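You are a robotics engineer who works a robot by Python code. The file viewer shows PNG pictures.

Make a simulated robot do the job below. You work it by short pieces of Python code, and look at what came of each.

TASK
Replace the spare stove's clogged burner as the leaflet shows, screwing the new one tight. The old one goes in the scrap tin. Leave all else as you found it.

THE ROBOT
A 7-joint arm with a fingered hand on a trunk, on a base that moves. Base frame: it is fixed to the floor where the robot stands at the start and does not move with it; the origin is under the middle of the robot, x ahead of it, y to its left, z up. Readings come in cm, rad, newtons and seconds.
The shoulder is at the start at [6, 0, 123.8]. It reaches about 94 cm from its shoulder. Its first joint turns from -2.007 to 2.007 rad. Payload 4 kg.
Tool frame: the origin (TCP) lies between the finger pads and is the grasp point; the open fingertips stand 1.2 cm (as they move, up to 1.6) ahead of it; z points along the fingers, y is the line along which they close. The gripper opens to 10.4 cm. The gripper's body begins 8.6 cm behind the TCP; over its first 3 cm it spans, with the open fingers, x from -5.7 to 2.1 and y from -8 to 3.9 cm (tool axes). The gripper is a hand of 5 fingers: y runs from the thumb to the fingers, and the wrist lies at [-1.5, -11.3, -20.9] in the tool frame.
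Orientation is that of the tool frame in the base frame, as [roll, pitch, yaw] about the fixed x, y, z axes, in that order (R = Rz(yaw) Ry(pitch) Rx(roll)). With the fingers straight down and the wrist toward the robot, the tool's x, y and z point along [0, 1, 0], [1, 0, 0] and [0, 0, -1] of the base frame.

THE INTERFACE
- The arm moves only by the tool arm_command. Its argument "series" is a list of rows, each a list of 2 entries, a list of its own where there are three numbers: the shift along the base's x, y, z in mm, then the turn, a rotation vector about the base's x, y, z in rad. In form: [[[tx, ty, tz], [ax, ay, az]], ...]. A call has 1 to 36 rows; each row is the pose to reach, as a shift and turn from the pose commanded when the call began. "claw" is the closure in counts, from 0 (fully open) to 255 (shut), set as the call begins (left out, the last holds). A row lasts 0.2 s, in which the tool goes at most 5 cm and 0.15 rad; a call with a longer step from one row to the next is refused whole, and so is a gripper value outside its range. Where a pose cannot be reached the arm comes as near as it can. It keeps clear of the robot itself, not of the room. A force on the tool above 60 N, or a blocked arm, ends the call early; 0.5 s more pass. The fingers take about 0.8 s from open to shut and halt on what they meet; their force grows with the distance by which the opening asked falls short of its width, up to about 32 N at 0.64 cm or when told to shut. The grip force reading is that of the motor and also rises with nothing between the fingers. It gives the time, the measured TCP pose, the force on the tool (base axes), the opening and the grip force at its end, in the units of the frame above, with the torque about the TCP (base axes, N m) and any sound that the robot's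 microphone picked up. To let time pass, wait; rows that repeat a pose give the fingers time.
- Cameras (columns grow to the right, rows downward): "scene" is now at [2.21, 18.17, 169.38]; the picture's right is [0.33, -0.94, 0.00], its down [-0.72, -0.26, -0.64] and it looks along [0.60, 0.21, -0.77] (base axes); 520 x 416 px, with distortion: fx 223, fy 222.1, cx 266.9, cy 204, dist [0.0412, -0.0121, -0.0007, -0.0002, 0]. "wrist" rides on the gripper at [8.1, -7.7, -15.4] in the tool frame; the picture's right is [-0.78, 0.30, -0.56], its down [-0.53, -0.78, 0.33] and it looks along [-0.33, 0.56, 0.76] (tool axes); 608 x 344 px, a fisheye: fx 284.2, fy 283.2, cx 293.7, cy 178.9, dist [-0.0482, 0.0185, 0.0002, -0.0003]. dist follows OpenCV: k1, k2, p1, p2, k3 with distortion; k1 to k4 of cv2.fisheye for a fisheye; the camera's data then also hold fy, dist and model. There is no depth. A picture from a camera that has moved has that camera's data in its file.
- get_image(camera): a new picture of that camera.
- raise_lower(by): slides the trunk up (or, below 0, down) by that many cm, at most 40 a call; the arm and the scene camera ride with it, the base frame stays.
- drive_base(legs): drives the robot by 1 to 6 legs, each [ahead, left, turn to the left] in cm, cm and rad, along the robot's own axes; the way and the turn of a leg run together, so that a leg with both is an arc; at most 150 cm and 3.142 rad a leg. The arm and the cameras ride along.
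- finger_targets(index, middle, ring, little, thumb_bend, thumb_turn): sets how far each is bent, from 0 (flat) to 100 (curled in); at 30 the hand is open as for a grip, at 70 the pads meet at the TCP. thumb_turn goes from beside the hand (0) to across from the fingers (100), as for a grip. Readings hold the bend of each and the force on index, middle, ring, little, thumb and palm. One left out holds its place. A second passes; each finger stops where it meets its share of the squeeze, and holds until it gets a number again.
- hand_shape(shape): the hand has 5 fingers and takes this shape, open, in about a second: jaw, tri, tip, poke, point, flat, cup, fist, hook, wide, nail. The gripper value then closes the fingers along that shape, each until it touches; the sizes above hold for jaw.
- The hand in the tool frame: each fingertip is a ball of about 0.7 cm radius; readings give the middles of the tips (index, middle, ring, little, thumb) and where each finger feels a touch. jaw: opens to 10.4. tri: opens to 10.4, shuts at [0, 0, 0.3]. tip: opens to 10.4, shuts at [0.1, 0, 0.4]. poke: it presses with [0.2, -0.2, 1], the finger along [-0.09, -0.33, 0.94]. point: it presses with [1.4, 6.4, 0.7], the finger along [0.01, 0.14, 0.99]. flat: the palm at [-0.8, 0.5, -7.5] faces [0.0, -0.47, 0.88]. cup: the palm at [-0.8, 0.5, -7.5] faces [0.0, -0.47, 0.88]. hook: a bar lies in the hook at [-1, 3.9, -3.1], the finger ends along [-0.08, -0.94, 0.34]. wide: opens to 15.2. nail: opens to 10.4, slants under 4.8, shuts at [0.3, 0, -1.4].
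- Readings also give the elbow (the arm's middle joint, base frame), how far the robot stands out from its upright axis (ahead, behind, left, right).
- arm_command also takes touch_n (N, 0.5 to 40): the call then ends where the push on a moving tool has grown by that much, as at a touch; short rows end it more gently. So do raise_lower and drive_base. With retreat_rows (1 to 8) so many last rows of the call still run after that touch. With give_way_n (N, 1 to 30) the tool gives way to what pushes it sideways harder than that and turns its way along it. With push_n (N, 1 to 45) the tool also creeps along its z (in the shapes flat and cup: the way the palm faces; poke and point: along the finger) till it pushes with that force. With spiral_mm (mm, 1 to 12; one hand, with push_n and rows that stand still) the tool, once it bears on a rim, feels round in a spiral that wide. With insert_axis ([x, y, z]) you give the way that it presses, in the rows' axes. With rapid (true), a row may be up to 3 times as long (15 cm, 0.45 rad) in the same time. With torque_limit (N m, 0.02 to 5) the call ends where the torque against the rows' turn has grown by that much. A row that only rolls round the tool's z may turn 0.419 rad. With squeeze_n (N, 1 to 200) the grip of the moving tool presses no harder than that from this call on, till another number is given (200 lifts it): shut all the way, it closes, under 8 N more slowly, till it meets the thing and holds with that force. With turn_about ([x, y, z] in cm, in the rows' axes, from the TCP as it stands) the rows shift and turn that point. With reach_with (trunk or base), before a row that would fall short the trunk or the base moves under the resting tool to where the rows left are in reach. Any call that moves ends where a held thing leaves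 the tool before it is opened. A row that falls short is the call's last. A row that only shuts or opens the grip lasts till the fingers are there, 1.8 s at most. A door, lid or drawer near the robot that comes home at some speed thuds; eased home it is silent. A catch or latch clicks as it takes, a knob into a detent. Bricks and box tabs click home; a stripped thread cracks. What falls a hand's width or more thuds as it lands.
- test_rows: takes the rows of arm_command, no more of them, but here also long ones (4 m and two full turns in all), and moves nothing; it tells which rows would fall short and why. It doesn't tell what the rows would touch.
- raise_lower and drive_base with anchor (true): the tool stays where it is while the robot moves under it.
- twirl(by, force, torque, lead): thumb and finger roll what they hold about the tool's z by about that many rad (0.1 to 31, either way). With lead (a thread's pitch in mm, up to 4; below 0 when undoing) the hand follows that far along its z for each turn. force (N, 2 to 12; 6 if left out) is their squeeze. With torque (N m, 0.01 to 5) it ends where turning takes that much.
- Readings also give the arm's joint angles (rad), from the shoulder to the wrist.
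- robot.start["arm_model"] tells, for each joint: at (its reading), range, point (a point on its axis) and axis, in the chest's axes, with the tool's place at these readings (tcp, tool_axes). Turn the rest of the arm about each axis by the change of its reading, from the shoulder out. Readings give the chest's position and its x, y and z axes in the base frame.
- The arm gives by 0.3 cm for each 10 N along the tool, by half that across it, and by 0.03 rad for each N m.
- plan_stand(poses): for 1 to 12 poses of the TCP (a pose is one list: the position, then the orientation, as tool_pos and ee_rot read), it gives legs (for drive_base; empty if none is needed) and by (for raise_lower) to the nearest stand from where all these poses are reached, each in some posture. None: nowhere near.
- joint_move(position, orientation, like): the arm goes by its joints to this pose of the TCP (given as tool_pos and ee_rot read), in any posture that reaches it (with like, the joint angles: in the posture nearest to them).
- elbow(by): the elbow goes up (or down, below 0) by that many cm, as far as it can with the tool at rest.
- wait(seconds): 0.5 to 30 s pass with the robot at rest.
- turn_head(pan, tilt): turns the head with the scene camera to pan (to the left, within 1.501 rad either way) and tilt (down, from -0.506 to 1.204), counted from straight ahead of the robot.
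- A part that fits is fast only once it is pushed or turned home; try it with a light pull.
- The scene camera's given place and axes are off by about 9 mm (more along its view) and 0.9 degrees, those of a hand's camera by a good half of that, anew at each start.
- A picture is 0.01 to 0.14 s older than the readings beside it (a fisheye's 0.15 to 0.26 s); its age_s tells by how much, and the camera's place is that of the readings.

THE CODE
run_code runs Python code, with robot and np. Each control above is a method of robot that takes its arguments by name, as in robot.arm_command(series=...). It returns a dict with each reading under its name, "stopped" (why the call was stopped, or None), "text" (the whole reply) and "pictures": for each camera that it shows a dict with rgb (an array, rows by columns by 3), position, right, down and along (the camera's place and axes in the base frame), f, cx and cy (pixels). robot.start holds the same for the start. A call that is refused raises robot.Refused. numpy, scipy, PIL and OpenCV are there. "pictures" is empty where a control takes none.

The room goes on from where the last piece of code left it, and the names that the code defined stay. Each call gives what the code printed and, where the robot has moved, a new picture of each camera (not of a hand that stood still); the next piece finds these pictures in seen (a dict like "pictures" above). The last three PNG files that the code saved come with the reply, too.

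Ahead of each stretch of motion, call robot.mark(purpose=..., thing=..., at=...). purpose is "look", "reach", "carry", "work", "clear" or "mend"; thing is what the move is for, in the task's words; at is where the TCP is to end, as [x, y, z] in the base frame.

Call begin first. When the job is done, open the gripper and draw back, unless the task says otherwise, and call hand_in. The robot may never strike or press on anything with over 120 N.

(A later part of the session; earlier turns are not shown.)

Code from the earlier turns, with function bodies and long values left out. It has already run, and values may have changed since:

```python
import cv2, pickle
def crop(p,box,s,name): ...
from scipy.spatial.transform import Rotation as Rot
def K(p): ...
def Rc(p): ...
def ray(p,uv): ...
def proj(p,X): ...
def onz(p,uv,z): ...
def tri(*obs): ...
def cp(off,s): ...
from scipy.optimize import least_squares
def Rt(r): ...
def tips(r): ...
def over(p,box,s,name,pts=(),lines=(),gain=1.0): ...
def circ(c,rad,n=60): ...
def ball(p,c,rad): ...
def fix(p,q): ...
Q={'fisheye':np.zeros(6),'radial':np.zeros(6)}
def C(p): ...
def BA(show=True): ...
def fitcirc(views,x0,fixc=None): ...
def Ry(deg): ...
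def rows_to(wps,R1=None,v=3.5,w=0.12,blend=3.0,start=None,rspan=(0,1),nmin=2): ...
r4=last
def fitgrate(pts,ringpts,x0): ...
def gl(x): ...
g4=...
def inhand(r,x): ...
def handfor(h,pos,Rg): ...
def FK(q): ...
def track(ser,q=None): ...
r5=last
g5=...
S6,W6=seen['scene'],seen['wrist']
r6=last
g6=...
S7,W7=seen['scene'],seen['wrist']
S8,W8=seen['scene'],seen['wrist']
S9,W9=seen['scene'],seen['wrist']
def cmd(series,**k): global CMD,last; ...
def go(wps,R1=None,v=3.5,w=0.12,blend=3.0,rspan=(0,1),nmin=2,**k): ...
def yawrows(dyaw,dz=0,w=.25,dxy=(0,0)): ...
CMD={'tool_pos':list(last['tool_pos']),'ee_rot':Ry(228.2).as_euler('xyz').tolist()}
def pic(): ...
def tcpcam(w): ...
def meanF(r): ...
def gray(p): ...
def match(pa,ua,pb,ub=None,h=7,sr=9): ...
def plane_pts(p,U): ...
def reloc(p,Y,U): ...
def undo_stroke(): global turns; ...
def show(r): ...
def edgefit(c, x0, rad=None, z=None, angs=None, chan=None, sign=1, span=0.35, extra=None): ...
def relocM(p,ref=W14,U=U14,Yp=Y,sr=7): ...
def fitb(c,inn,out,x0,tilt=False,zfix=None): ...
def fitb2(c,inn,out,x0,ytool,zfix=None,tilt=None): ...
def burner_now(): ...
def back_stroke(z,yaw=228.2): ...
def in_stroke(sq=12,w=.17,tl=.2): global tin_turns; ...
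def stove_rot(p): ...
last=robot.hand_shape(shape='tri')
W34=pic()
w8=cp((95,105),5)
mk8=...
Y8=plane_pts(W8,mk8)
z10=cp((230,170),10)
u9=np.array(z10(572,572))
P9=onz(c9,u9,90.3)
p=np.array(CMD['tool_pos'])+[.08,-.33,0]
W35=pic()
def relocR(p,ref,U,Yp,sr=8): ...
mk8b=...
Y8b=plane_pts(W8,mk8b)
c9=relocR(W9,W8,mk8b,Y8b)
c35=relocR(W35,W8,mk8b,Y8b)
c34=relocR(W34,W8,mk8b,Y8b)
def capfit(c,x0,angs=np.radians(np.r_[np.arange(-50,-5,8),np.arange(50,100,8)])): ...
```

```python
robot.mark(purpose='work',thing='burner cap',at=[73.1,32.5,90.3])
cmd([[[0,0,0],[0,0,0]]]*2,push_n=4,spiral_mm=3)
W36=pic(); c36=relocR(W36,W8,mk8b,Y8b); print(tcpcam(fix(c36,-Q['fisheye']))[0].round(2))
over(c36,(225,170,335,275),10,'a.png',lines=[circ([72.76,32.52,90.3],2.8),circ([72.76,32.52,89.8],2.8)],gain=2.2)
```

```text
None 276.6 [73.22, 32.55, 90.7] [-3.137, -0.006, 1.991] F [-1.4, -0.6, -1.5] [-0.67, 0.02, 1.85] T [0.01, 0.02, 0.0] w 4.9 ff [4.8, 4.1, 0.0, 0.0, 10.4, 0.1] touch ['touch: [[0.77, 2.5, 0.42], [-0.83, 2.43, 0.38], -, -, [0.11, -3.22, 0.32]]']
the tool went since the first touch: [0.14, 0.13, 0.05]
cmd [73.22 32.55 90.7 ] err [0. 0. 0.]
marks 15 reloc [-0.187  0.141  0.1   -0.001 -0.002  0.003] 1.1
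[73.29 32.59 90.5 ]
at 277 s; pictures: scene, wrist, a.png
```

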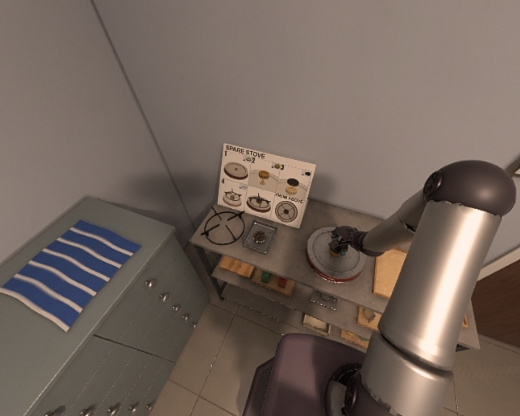

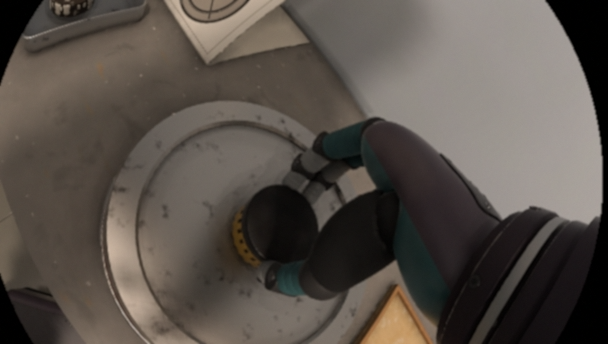

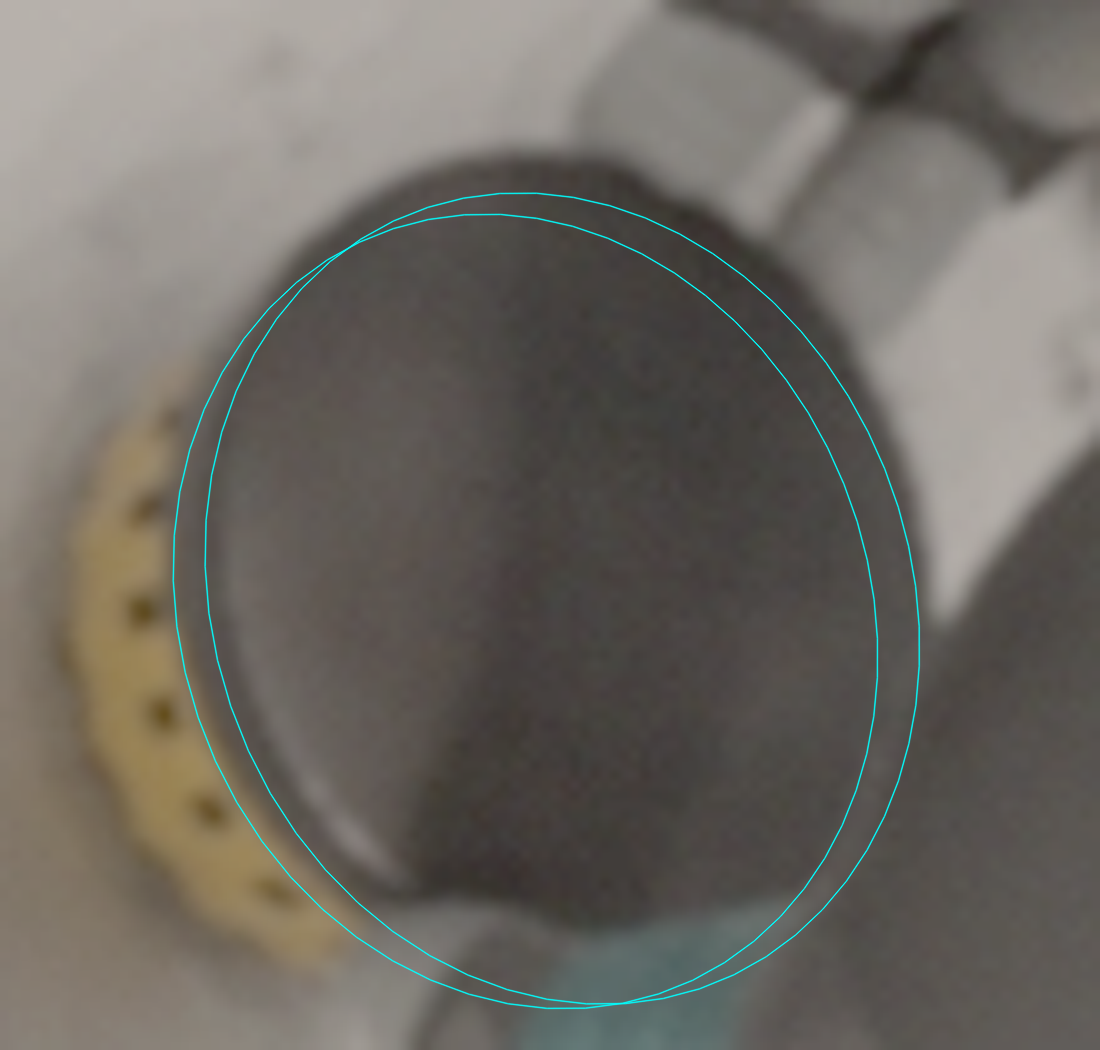

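```python
robot.mark(purpose='clear',thing='burner cap',at=[72.9,32.6,94.6])
cmd([[[0,0,0],[0,0,0]]],claw=65)
W37=pic()
go([[73.0,32.6,94.6]],v=2)
W38=pic(); c38=relocR(W38,W8,mk8b,Y8b); c37=relocR(W37,W8,mk8b,Y8b); c8=C(W8)
L=[circ([72.76,32.52,90.3],2.8),circ([72.76,32.52,89.8],2.8)]
over(c38,(200,180,310,285),10,'a.png',lines=L,gain=2.0)
over(c8,(200,180,310,285),10,'b.png',lines=L,gain=2.0)
over(c37,(225,170,335,275),10,'c.png',lines=L,gain=2.2)
```

```text
None 278.0 [73.23, 32.56, 90.74] [-3.138, -0.006, 1.989] F [-0.6, 1.4, -0.6] [-0.51, -0.16, -0.11] T [0.01, -0.03, 0.07] w 7.75 ff [0.0, 0.0, 0.0, 0.0, 0.1, 0.0] touch []
cmd [73.22 32.55 90.7 ] err [0.01 0.01 0.04]
None 279.4 [73.16, 32.48, 94.48] [-3.138, -0.006, 1.989] F [-0.2, 0.3, 0.1] None T [0.02, 0.02, 0.03] w 7.75 ff [0.2, 0.0, 0.0, 0.0, 0.0, 0.0] touch []
cmd [73.  32.6 94.6] err [ 0.16 -0.12 -0.12]
marks 22 reloc [-0.102 -0.026 -0.006 -0.002  0.     0.001] 1.2
marks 14 reloc [-0.143  0.109  0.038 -0.002 -0.002  0.002] 1.2
at 279 s; pictures: scene, wrist, a.png, b.png, c.png
```

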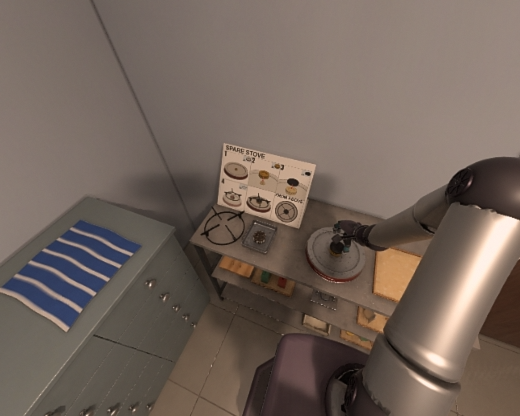

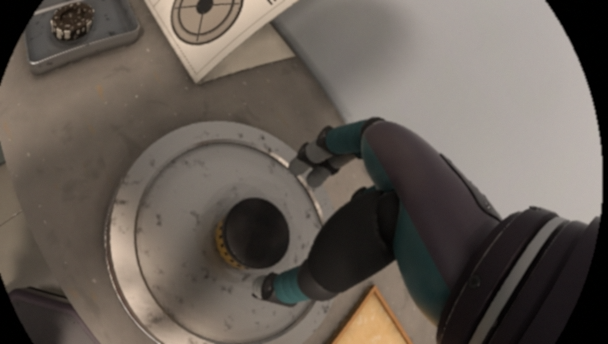

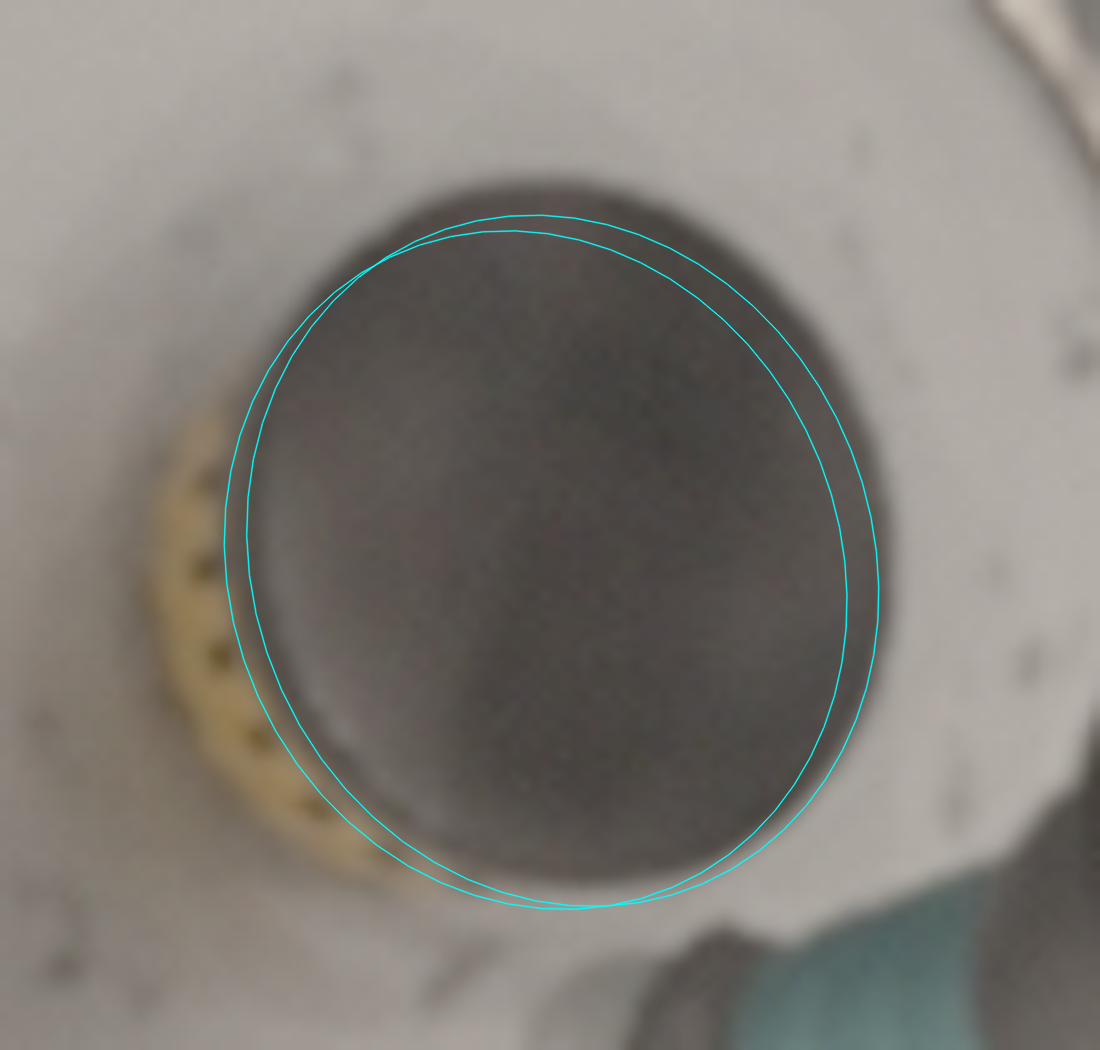

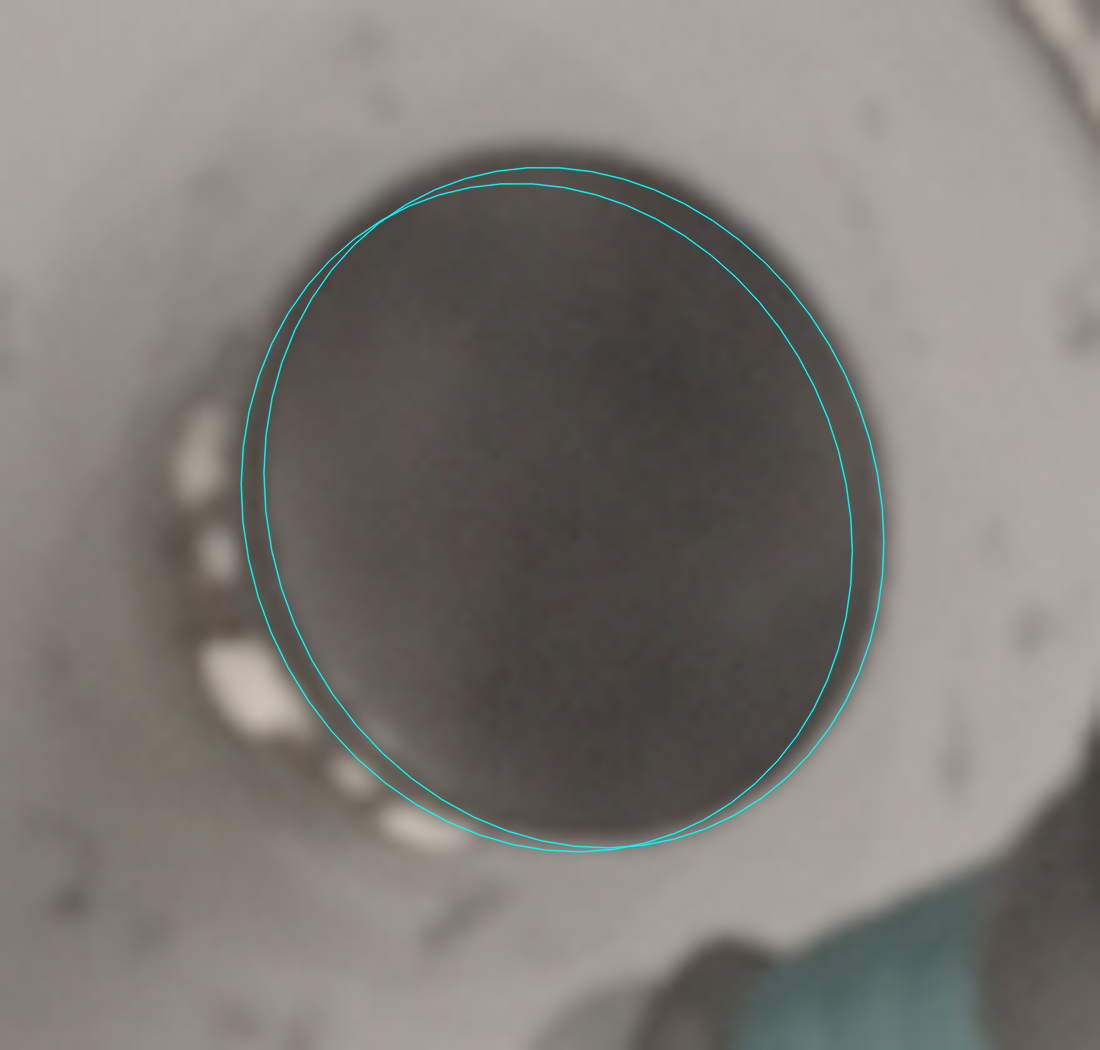

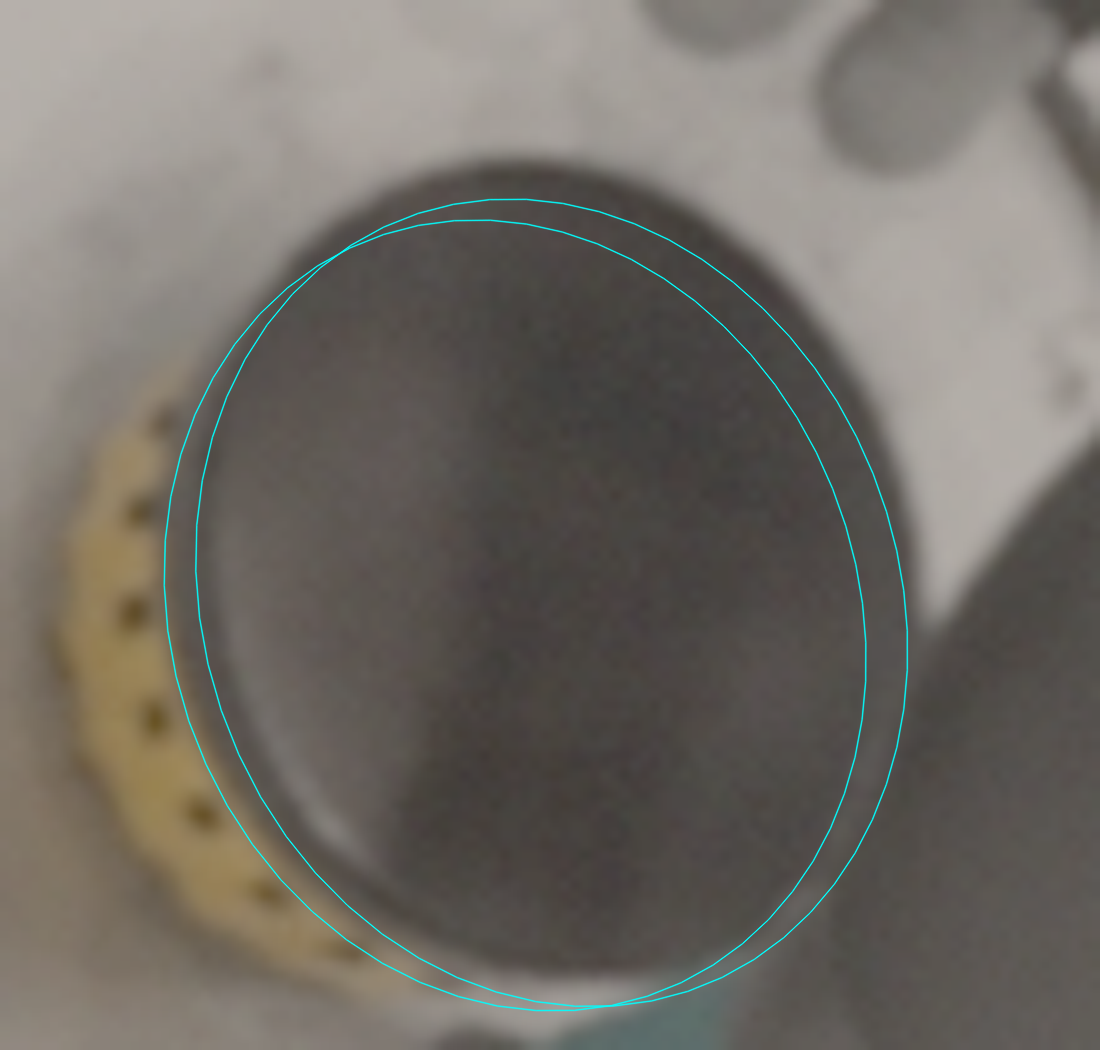

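```python
from scipy.ndimage import map_coordinates as mc
def sil(c,x,r=2.84,th=.5):
    V=np.vstack([proj(c,circ([x[0],x[1],x[2]],r,180)),proj(c,circ([x[0],x[1],x[2]-th],r,180))]).astype(np.float32)
    return cv2.convexHull(V*100).reshape(-1,2)/100
def edges(c,x0,angs):
    img=(c['rgb'].astype(float).mean(2)/255)**2.2
    H=sil(c,x0); m=H.mean(0); U=[]
    for a in np.radians(angs):
        d=np.array([np.cos(a),-np.sin(a)]); t=np.arange(15,55,.1); P_=m+t[:,None]*d
        ins=np.array([cv2.pointPolygonTest(H.astype(np.float32),tuple(map(float,q)),False) for q in P_]); t0=t[np.argmax(ins<0)]
        tt=np.arange(t0-6,t0+7,.05); P_=m+tt[:,None]*d; v=mc(img,[P_[:,1],P_[:,0]],order=1)
        lo,hi=v[:25].mean(),v[-25:].mean(); k=np.argmax(v>(lo+hi)/2); U.append(P_[k])
    return np.array(U)
def silfit(views,x0):
    E=[(c,edges(c,x0,a)) for c,a in views]
    f=lambda x:np.array([cv2.pointPolygonTest(sil(c,x).astype(np.float32),tuple(map(float,u)),True) for c,U in E for u in U])
    s=least_squares(f,x0,diff_step=2e-4,loss='soft_l1',f_scale=.3); print(s.x.round(2),np.sqrt(np.mean(s.fun**2)).round(2)); return s.x
x0=np.array([72.8,32.52,90.3])
aF=list(range(-100,135,5)); aN=list(range(0,35,5))+list(range(95,140,5))
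print('before'); silfit([(c8,aF)],x0); silfit([(c8,aF),(c9,aN)],x0)
print('now'); silfit([(c38,aF)],x0); silfit([(c38,aF),(c37,aN)],x0); silfit([(c37,list(range(0,140,5))+[-100,-95,-90,-85])],x0)
```

```text
before
[72.51 32.72 90.93] 0.19
[72.55 32.71 90.84] 1.46
now
[72.77 32.73 90.8 ] 0.46
[72.82 32.71 90.71] 0.95
[73.02 32.69 90.42] 1.05
at 279 s; pictures: none, as the robot has not moved
```

```python
over(C(W7),(100,75,340,330),5,'a.png',gain=1.4)
g7=fitgrate([(W7,'lo',(118.5,157)),(W7,'li',(208.5,189.5)),(W7,'fo',(268,89.5)),(W7,'fi',(238.5,176)),(W7,'ni',(223.5,220)),(W7,'no',(197.5,317)),(W7,'ri',(254,205))],[(W7,[(143.5,200),(157,248),(235,289),(225,118),(185,128)])],np.r_[70,82,89,0,0,2.5])
over(C(W7),(100,75,340,330),5,'a.png',lines=gl(g7),gain=1.4)
over(C(W8),(95,105,345,344),5,'b.png',lines=[circ([72.76,32.52,87.4],9.3),circ([72.76,32.52,87.9],9.7)],gain=1.2)
for r_,g_ in((r4,g4),(r5,g5),(r6,g6)):
    h=inhand(r_,g_); print(h[0].round(2),np.degrees((Ry(0)*h[1]).as_euler('xyz')).round(1))
print(last['joint angles'],last['elbow'])
```

```text
pos [70.3  81.69 88.26] rpy [ -0.5  -0.  144.6] res 2.6 1.08
[ 4.43 -0.58 -0.08] [-23.8  17.3  11.1]
[ 4.62  0.07 -0.02] [-26.3  19.8   4.6]
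[ 4.67  0.   -0.12] [-18.6  15.3   6.4]
[0.169, 0.817, 0.162, 1.96, -0.77, -0.269, 0.291] [50.29, 23.25, 147.9]
at 279 s; pictures: a.png, b.png
```

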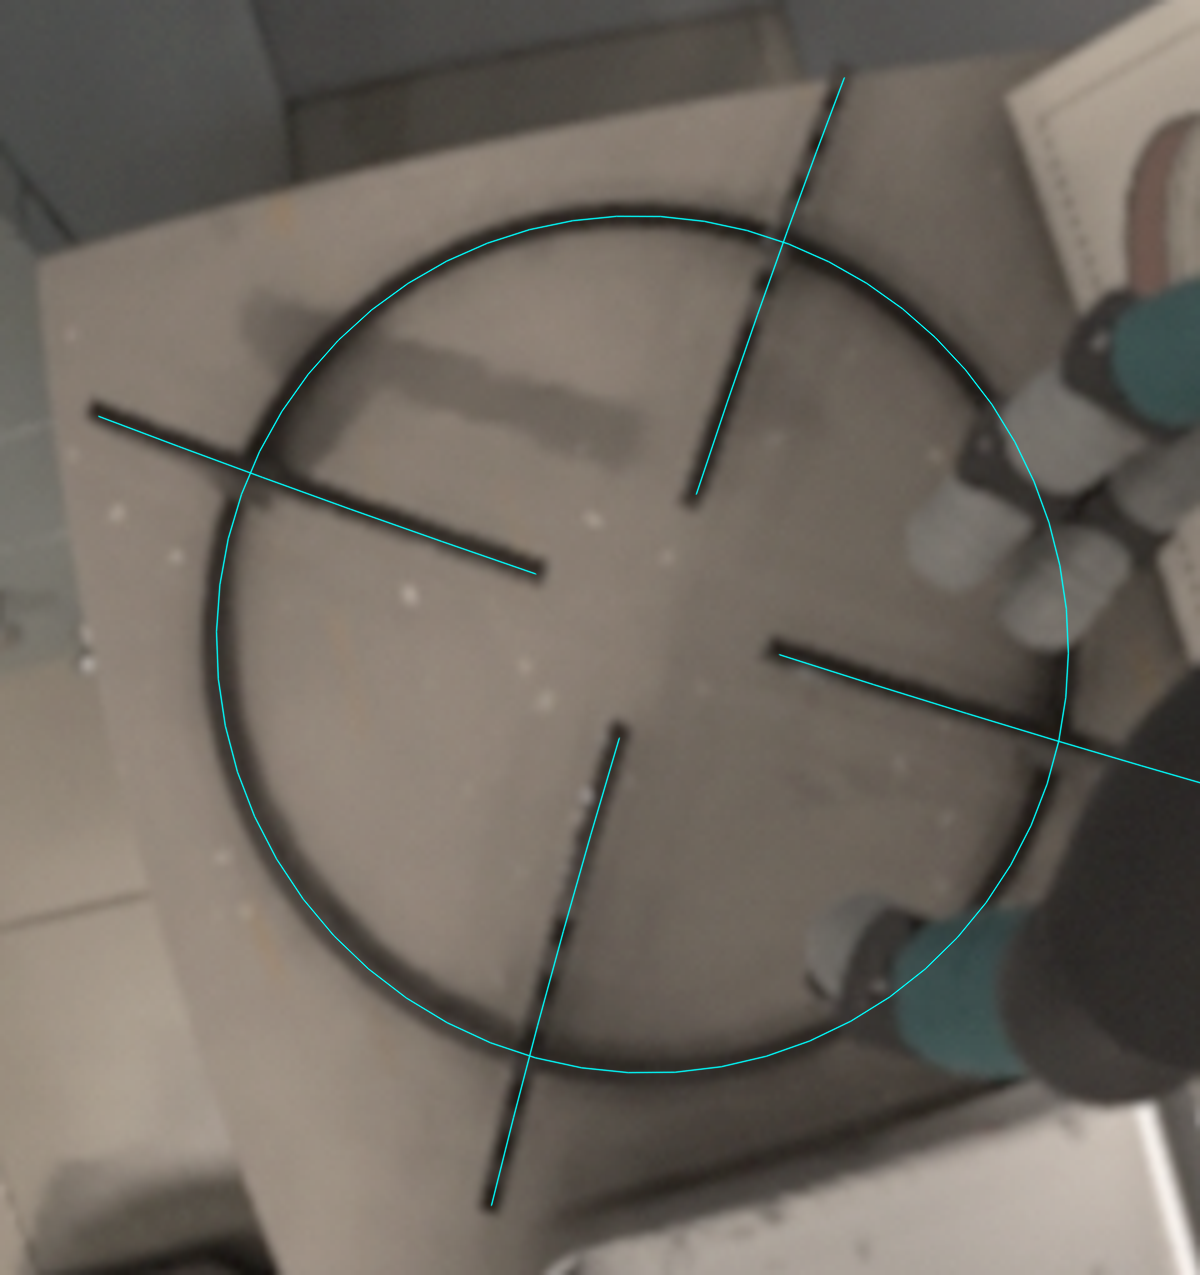

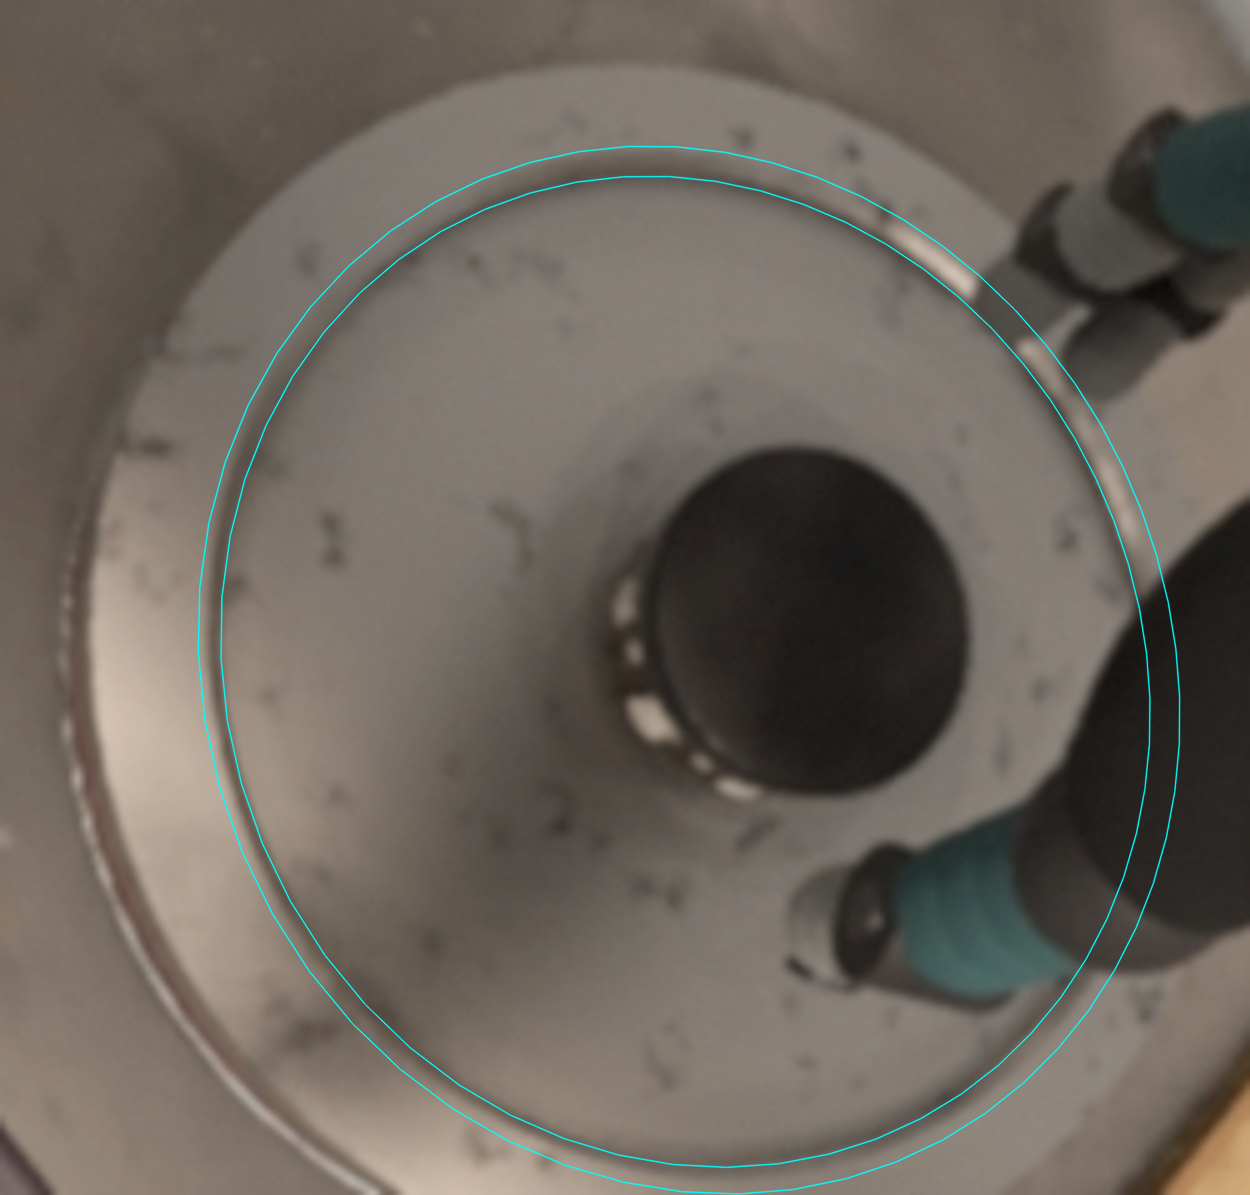

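```python
g6n=fitgrate([(W6,'lo',(87.5,126.5)),(W6,'li',(201.5,172.5)),(W6,'fo',(288.5,45)),(W6,'fi',(243,155)),(W6,'ni',(219,214)),(W6,'ri',(264,196))],[(W6,[(121.5,200),(135,255),(235,306),(225,86),(170,102)])],np.r_[70,82,89,0,0,2.5])
h6=inhand(r6,g6n)
def pickpose(gx):
    p,R=handfor(h6,gx[:3],Rot.from_euler('z',gx[5]))
    return p-.65*np.array([np.cos(gx[5]),np.sin(gx[5]),0])+[0,0,-.4],R
pP,RP=pickpose(g7); print(pP,np.degrees(RP.as_euler('xyz')))
ser=rows_to([[73,40,97.5],[pP[0],pP[1]-6,97],pP+[0,0,5.5]],RP,v=3.6,w=.1,blend=6,start=CMD,rspan=(0,.9))
full=ser+[[[ser[-1][0][0],ser[-1][0][1],ser[-1][0][2]-k*20],ser[-1][1]] for k in(1,2,3)]
print(robot.test_rows(series=full)['text']); print(track(full)[::3].round(2))
```

```text
pos [70.15 81.75 88.36] rpy [ -1.9   1.2 142.3] res 3.9 1.97
[73.89756288 77.88596596 86.80670243] [-159.36511226  -12.19033636  133.3839429 ]
every row is in reach
fingertips at the last pose, as now bent (base frame): [[76.1, 81.6, 84.6], [77.3, 80.4, 84.2], [77.4, 76.2, 91.1], [78.3, 75.4, 91.5], [70.9, 74.6, 87.7]]
[[ 0.17  0.82  0.17  1.95 -0.77 -0.25  0.3 ]
 [ 0.13  0.79  0.34  1.89 -0.77 -0.03  0.35]
 [ 0.02  0.89  0.49  1.7  -0.72  0.23  0.35]
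 [-0.12  1.05  0.61  1.41 -0.66  0.49  0.28]
 [-0.32  1.27  0.7   0.98 -0.6   0.77  0.17]
 [-0.49  1.47  0.73  0.61 -0.59  0.91  0.09]
 [-0.53  1.58  0.73  0.51 -0.59  0.89  0.06]]
at 279 s; pictures: scene, wrist
```

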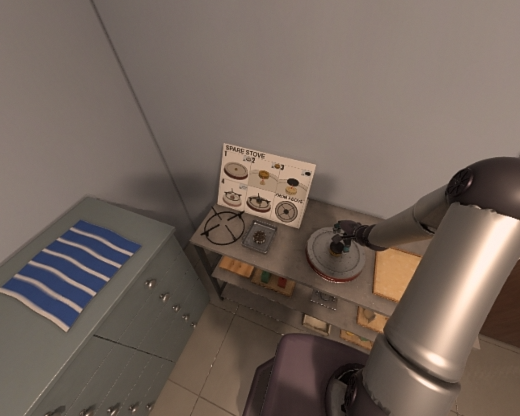

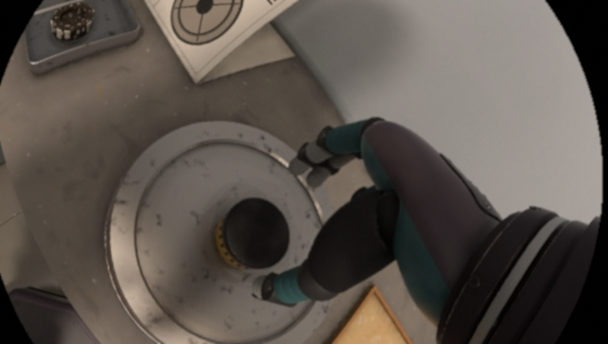

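```python
robot.mark(purpose='reach',thing='pan support of the spare stove',at=pP.tolist())
cmd(ser,claw=150); print(last['joint angles'],last['elbow'])
```

```text
None 283.2 [73.86, 77.73, 92.32] [-2.784, -0.213, 2.329] F [0.9, 0.6, 0.2] None T [-0.01, -0.01, 0.0] w 4.25 ff [0.1, 0.0, 0.0, 0.0, 0.0, 0.0] touch []
cmd [73.9  77.89 92.31] err [-0.04 -0.16  0.01]
[-0.51, 1.48, 0.723, 0.599, -0.579, 0.902, 0.091] [55.65, 44.57, 127.48]
at 283 s; pictures: scene, wrist
```

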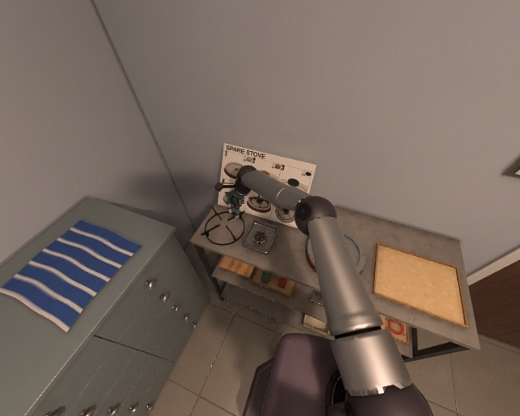

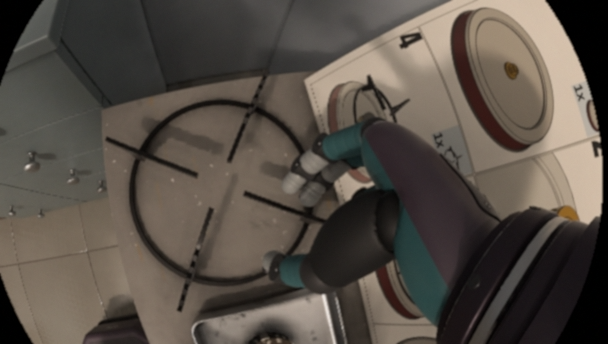

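```python
W39=seen['wrist']; r39=last
g39=fitgrate([(W39,'lo',(106,138.5)),(W39,'li',(197,174.5)),(W39,'fo',(265.5,76)),(W39,'fi',(230,161.5)),(W39,'ni',(211,208)),(W39,'no',(178.5,310.5)),(W39,'ri',(244.5,193))],[(W39,[(132,190),(146,238),(228,282),(215,103),(175,113)])],g7)
over(C(W39),(90,60,340,330),5,'a.png',lines=gl(g39),gain=1.4)
print(pickpose(g39)[0],pP)
```

```text
pos [70.39 82.09 87.68] rpy [  0.4  -1.6 144.4] res 2.4 1.37
[73.96874155 78.27587919 86.22348819] [73.89756288 77.88596596 86.80670243]
at 283 s; pictures: a.png
```

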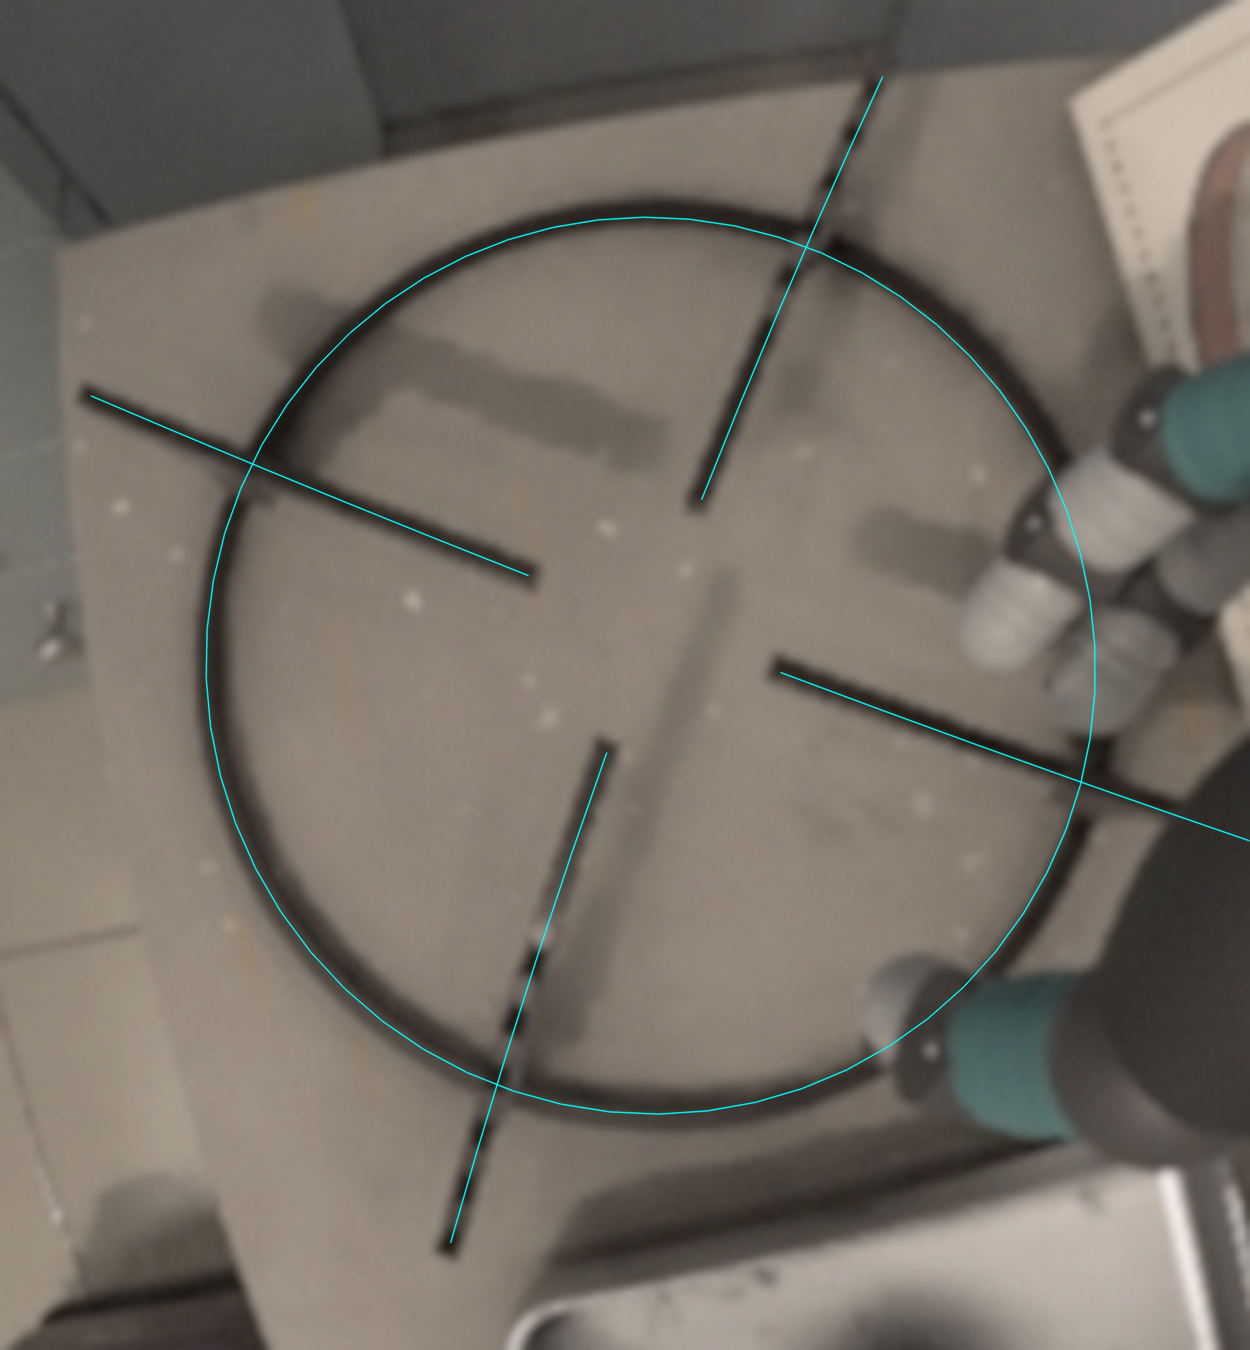

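```python
W40=pic(); print(W39['age_s'],W40['age_s'],W39['position'],W40['position'])
w39=cp((90,60),5)
pts39={'lo':w39(82,391),'li':w39(538,577),'fo':w39(878,72),'fi':w39(695,511),'ni':w39(608,742),'no':w39(446,1254),'ri':w39(772,664)}
ring39=[w39(*u) for u in[(211,660),(270,900),(400,1040),(660,1112),(850,1080),(650,210),(450,255),(950,315),(1050,455)]]
d={k:match(W39,u,W40,h=5,sr=4)[0] for k,u in pts39.items()}; print({k:(d[k]-pts39[k]).round(1).tolist() for k in d})
RI=2.15;RO=11.15
GP={'lo':[RO,0,0],'li':[RI,0,0],'fo':[0,-RO,0],'fi':[0,-RI,0],'no':[0,RO,0],'ni':[0,RI,0],'ro':[-RO,0,0],'ri':[-RI,0,0]}
g40=fitgrate([(W40,k,u) for k,u in d.items()],[(W40,[match(W39,u,W40,h=5,sr=2)[0] for u in ring39])],g7)
# table specks seen in W7, W6 and now
w7=cp((100,75),5); w6=cp((80,20),4)
for a,b,c_ in[((409,595),(362,643),(413,601)),((592,519),(552,567),(607,528)),((117,513),(75,561),(121,507)),((546,700),(502,753),(549,717))]:
    v=match(W39,w39(*c_),W40,h=4,sr=4)[0]
    print(onz(C(W7),w7(*a),84.05).round(2),onz(C(W6),w6(*b),84.05).round(2),onz(C(W40),v,84.05).round(2))
```

```text
0.198 0.198 [ 69.78  79.74 110.72] [ 69.78  79.74 110.72]
{'lo': [0.0, 0.0], 'li': [0.0, 0.0], 'fo': [0.0, 0.0], 'fi': [0.0, 0.0], 'ni': [0.0, 0.0], 'no': [0.0, 0.0], 'ri': [0.0, 0.0]}
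pos [70.36 82.08 87.98] rpy [  0.   -0.7 144.4] res 1.9 0.97
[65.89 83.9  84.05] [66.04 83.97 84.05] [66.04 84.18 84.05]
[69.99 84.31 84.05] [70.08 84.33 84.05] [70.09 84.58 84.05]
[60.09 87.39 84.05] [60.31 87.45 84.05] [60.3  87.65 84.05]
[67.98 81.05 84.05] [68.09 81.14 84.05] [68.09 81.36 84.05]
at 283 s; pictures: none, as the robot has not moved
```

```python
robot.mark(purpose='reach',thing='pan support of the spare stove',at=[73.95,78.2,86.7])
go([[73.95,78.22,86.68]],v=1.4,touch_n=4)
if not last['stopped']: cmd([[[0,0,0],[0,0,0]]],claw=255,squeeze_n=200)
print(last['fingertips'])
```

```text
None 286.0 [74.19, 78.3, 86.76] [-2.783, -0.213, 2.325] F [0.8, 0.1, 0.7] None T [-0.02, -0.01, 0.0] w 4.25 ff [0.0, 0.0, 0.3, 0.0, 0.0, 0.0] touch ['touch: [-, -, [-2.99, 0.26, -3.33], -, -]']
cmd [73.95 78.22 86.68] err [0.24 0.08 0.08]
None 289.1 [74.16, 78.24, 86.65] [-2.783, -0.213, 2.325] F [-0.3, -0.2, -0.4] [0.15, 0.28, 0.21] T [-0.03, 0.0, -0.03] w 0.0 ff [2.6, 0.0, 0.0, 0.0, 1.6, 0.1] touch ['touch: [[1.02, 0.52, -1.09], -, -, -, [0.35, -0.19, -2.12]]']
cmd [73.95 78.22 86.68] err [ 0.21  0.02 -0.03]
[[1.0, 0.31, 0.41], [-0.89, -0.08, 0.33], [-2.5, -0.48, -6.44], [-3.55, -0.65, -6.97], [0.12, 0.04, 0.07]]
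at 289 s; pictures: scene, wrist
```

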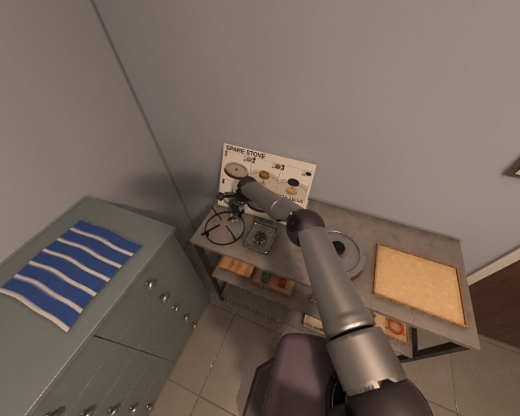

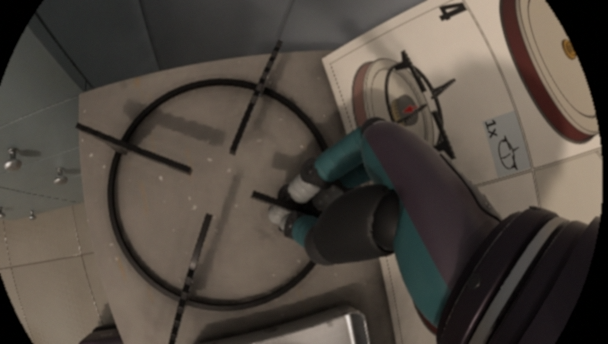

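```python
W41=seen['wrist']; r41=last
robot.mark(purpose='carry',thing='pan support of the spare stove',at=[75.5,28,90.3])
go([[73.95,78.22,93.0]],v=1.2)
print(last['fingertips'])
```

```text
None 291.0 [74.1, 78.31, 93.02] [-2.785, -0.208, 2.328] F [-0.3, 0.4, -3.0] None T [-0.09, -0.08, 0.0] w 0.0 ff [1.7, 0.0, 3.8, 0.1, 2.7, 0.0] touch ['touch: [[1.01, 0.5, -1.03], -, [-2.98, -0.2, -4.3], -, [0.13, -0.15, -2.09]]']
cmd [73.95 78.22 93.  ] err [0.15 0.09 0.02]
[[0.95, 0.32, 0.38], [-0.89, -0.08, 0.33], [-2.47, -0.44, -6.58], [-3.72, -0.57, -7.08], [0.1, 0.05, 0.07]]
at 291 s; pictures: scene, wrist
```

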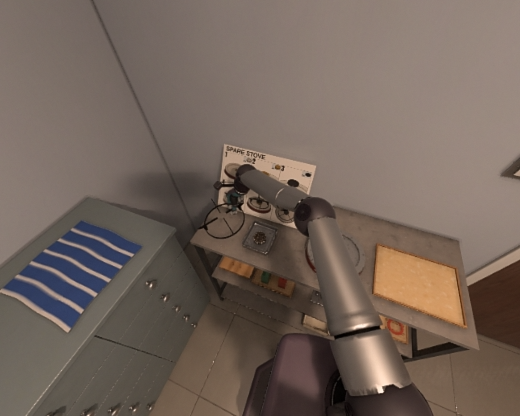

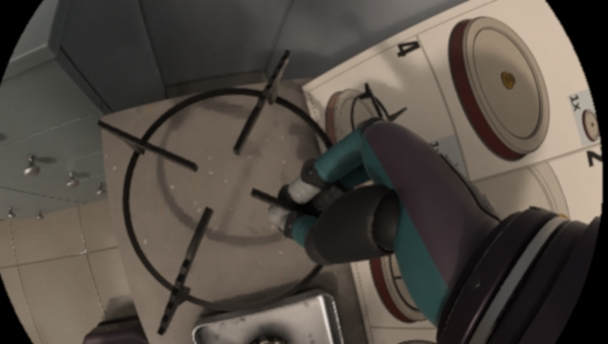

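```python
W42=seen['wrist']; r42=last
over(C(W42),(80,30,360,344),4,'a.png',gain=1.6)
```

```text
at 291 s; pictures: a.png
```

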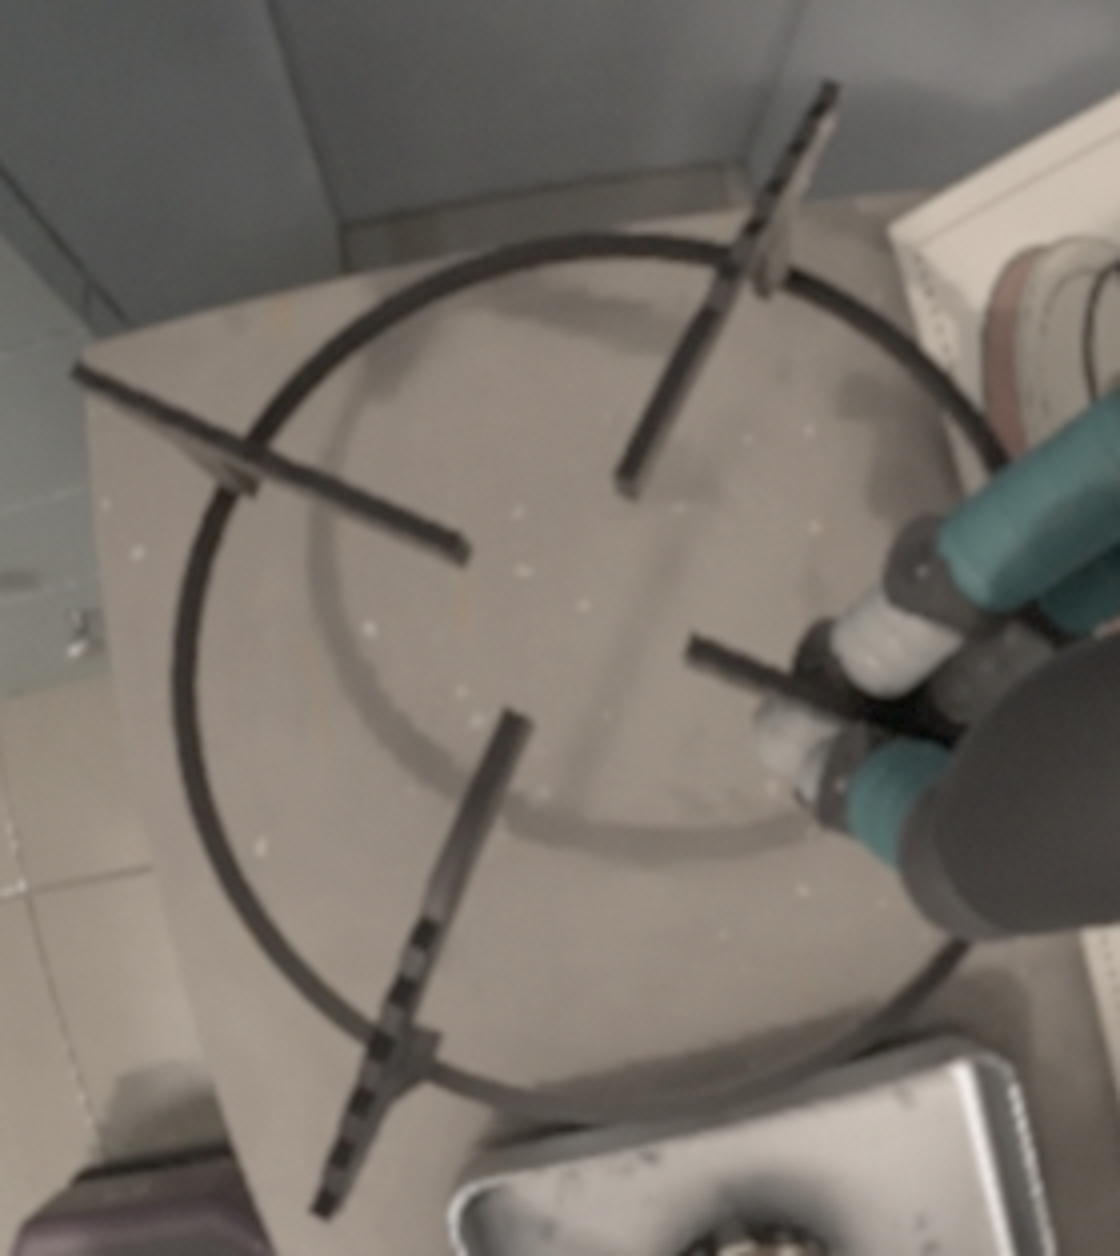

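```python
w42=cp((80,30),4)
pts42={'lo':w42(75,369),'li':w42(467,546),'fo':w42(829,82),'fi':w42(622,484),'ni':w42(514,713),'no':w42(320,1217),'ri':w42(690,644)}
ring42=[w42(*u) for u in[(184,680),(215,860),(300,990),(500,1097),(900,1015),(950,960),(600,243),(420,290),(300,390),(880,330),(980,430),(205,550)]]
g42=fitgrate([(W42,k,u) for k,u in pts42.items()],[(W42,ring42)],np.r_[70,82,93,0,.2,2.5])
def inhand_c(w,x):
    p,R=tcpcam(w); return R.inv().apply(x[:3]-p),R.inv()*Rot.from_euler('xyz',x[3:])
h42=inhand_c(W42,g42); print(h42[0].round(2),np.degrees((Ry(0)*h42[1]).as_euler('xyz')).round(1))
pS,RS=handfor(h42,[72.78,32.5,95.0],Rot.from_euler('z',122.5,degrees=True)); print(pS,np.degrees(RS.as_euler('xyz')))
ser=rows_to([[74,72,99],[pS[0],pS[1]+8,99],pS],RS,v=2.5,w=.06,blend=5,start=CMD,rspan=(0.05,.85))
full=ser+[[[ser[-1][0][0],ser[-1][0][1],ser[-1][0][2]-k*20],ser[-1][1]] for k in(1,2)]
print(len(ser),robot.test_rows(series=full)['text']); print(track(full)[::4].round(2))
p0=np.array(CMD['tool_pos']);R0=Rot.from_euler('xyz',CMD['ee_rot'])
for s in ser[::2]:
    R=Rot.from_rotvec(s[1])*R0;p=p0+np.array(s[0])/10; x=np.r_[p+R.apply(h42[0]),(R*h42[1]).as_euler('xyz')]; A=np.vstack(gl(x)); print(p.round(1),A.min(0).round(1),A.max(0).round(1))
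over(C(W42),(80,30,360,344),4,'a.png',lines=gl(g42),gain=1.6)
```

```text
pos [70.48 82.17 93.85] rpy [  2.1   9.3 140.8] res 3.5 1.12
[5.36 0.21 0.23] [-18.1  22.6  -0.3]
[74.85344652 27.85133999 93.29349198] [-160.57660589  -21.55619293  115.43511536]
29 every row is in reach
fingertips at the last pose, as now bent (base frame): [[74.7, 28.8, 89.2], [75.2, 27.1, 88.8], [78.6, 24.4, 94.3], [79.1, 23.2, 94.4], [74.9, 27.9, 89.3]]
[[-0.51  1.49  0.76  0.58 -0.63  0.93  0.1 ]
 [-0.39  1.36  0.76  0.81 -0.62  0.87  0.15]
 [-0.15  1.2   0.78  1.14 -0.6   0.75  0.17]
 [ 0.09  1.13  0.8   1.36 -0.58  0.66  0.12]
 [ 0.33  1.11  0.84  1.48 -0.55  0.64  0.01]
 [ 0.57  1.13  0.89  1.53 -0.52  0.67 -0.12]
 [ 0.71  1.22  0.88  1.49 -0.53  0.69 -0.27]
 [ 0.75  1.27  0.87  1.45 -0.54  0.71 -0.33]]
[74.  78.  93.2] [61.8 72.4 88.4] [79.8 90.5 95.8]
[74.  76.8 94.4] [61.8 71.2 89.6] [79.8 89.3 97. ]
[74.  74.5 96.6] [61.9 69.  91.9] [79.9 86.9 99.1]
[74.  70.5 98.6] [62.  65.2 94.1] [ 80.   83.1 101.1]
[74.1 65.9 99. ] [62.2 60.7 94.8] [ 80.3  78.7 101.4]
[74.3 61.3 99. ] [62.4 56.2 95.1] [ 80.5  74.2 101.3]
[74.4 56.7 99. ] [62.6 51.7 95.3] [ 80.7  69.7 101.2]
[74.5 52.  99. ] [62.9 47.2 95.6] [ 80.9  65.2 101.1]
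[74.6 47.4 99. ] [63.1 42.7 95.8] [ 81.2  60.7 101. ]
[74.7 42.8 99. ] [63.3 38.2 96.1] [ 81.4  56.3 100.9]
[74.8 38.1 98.8] [63.3 33.5 96.1] [ 81.8  52.  100.6]
[74.8 33.8 97.3] [63.4 29.  94.8] [82.2 47.8 99. ]
[74.9 30.6 95.2] [63.4 25.8 92.7] [82.2 44.6 96.9]
[74.9 28.6 93.8] [63.4 23.9 91.3] [82.2 42.7 95.5]
[74.9 27.9 93.3] [63.4 23.1 90.8] [82.2 41.9 95. ]
at 291 s; pictures: scene, wrist, a.png
```

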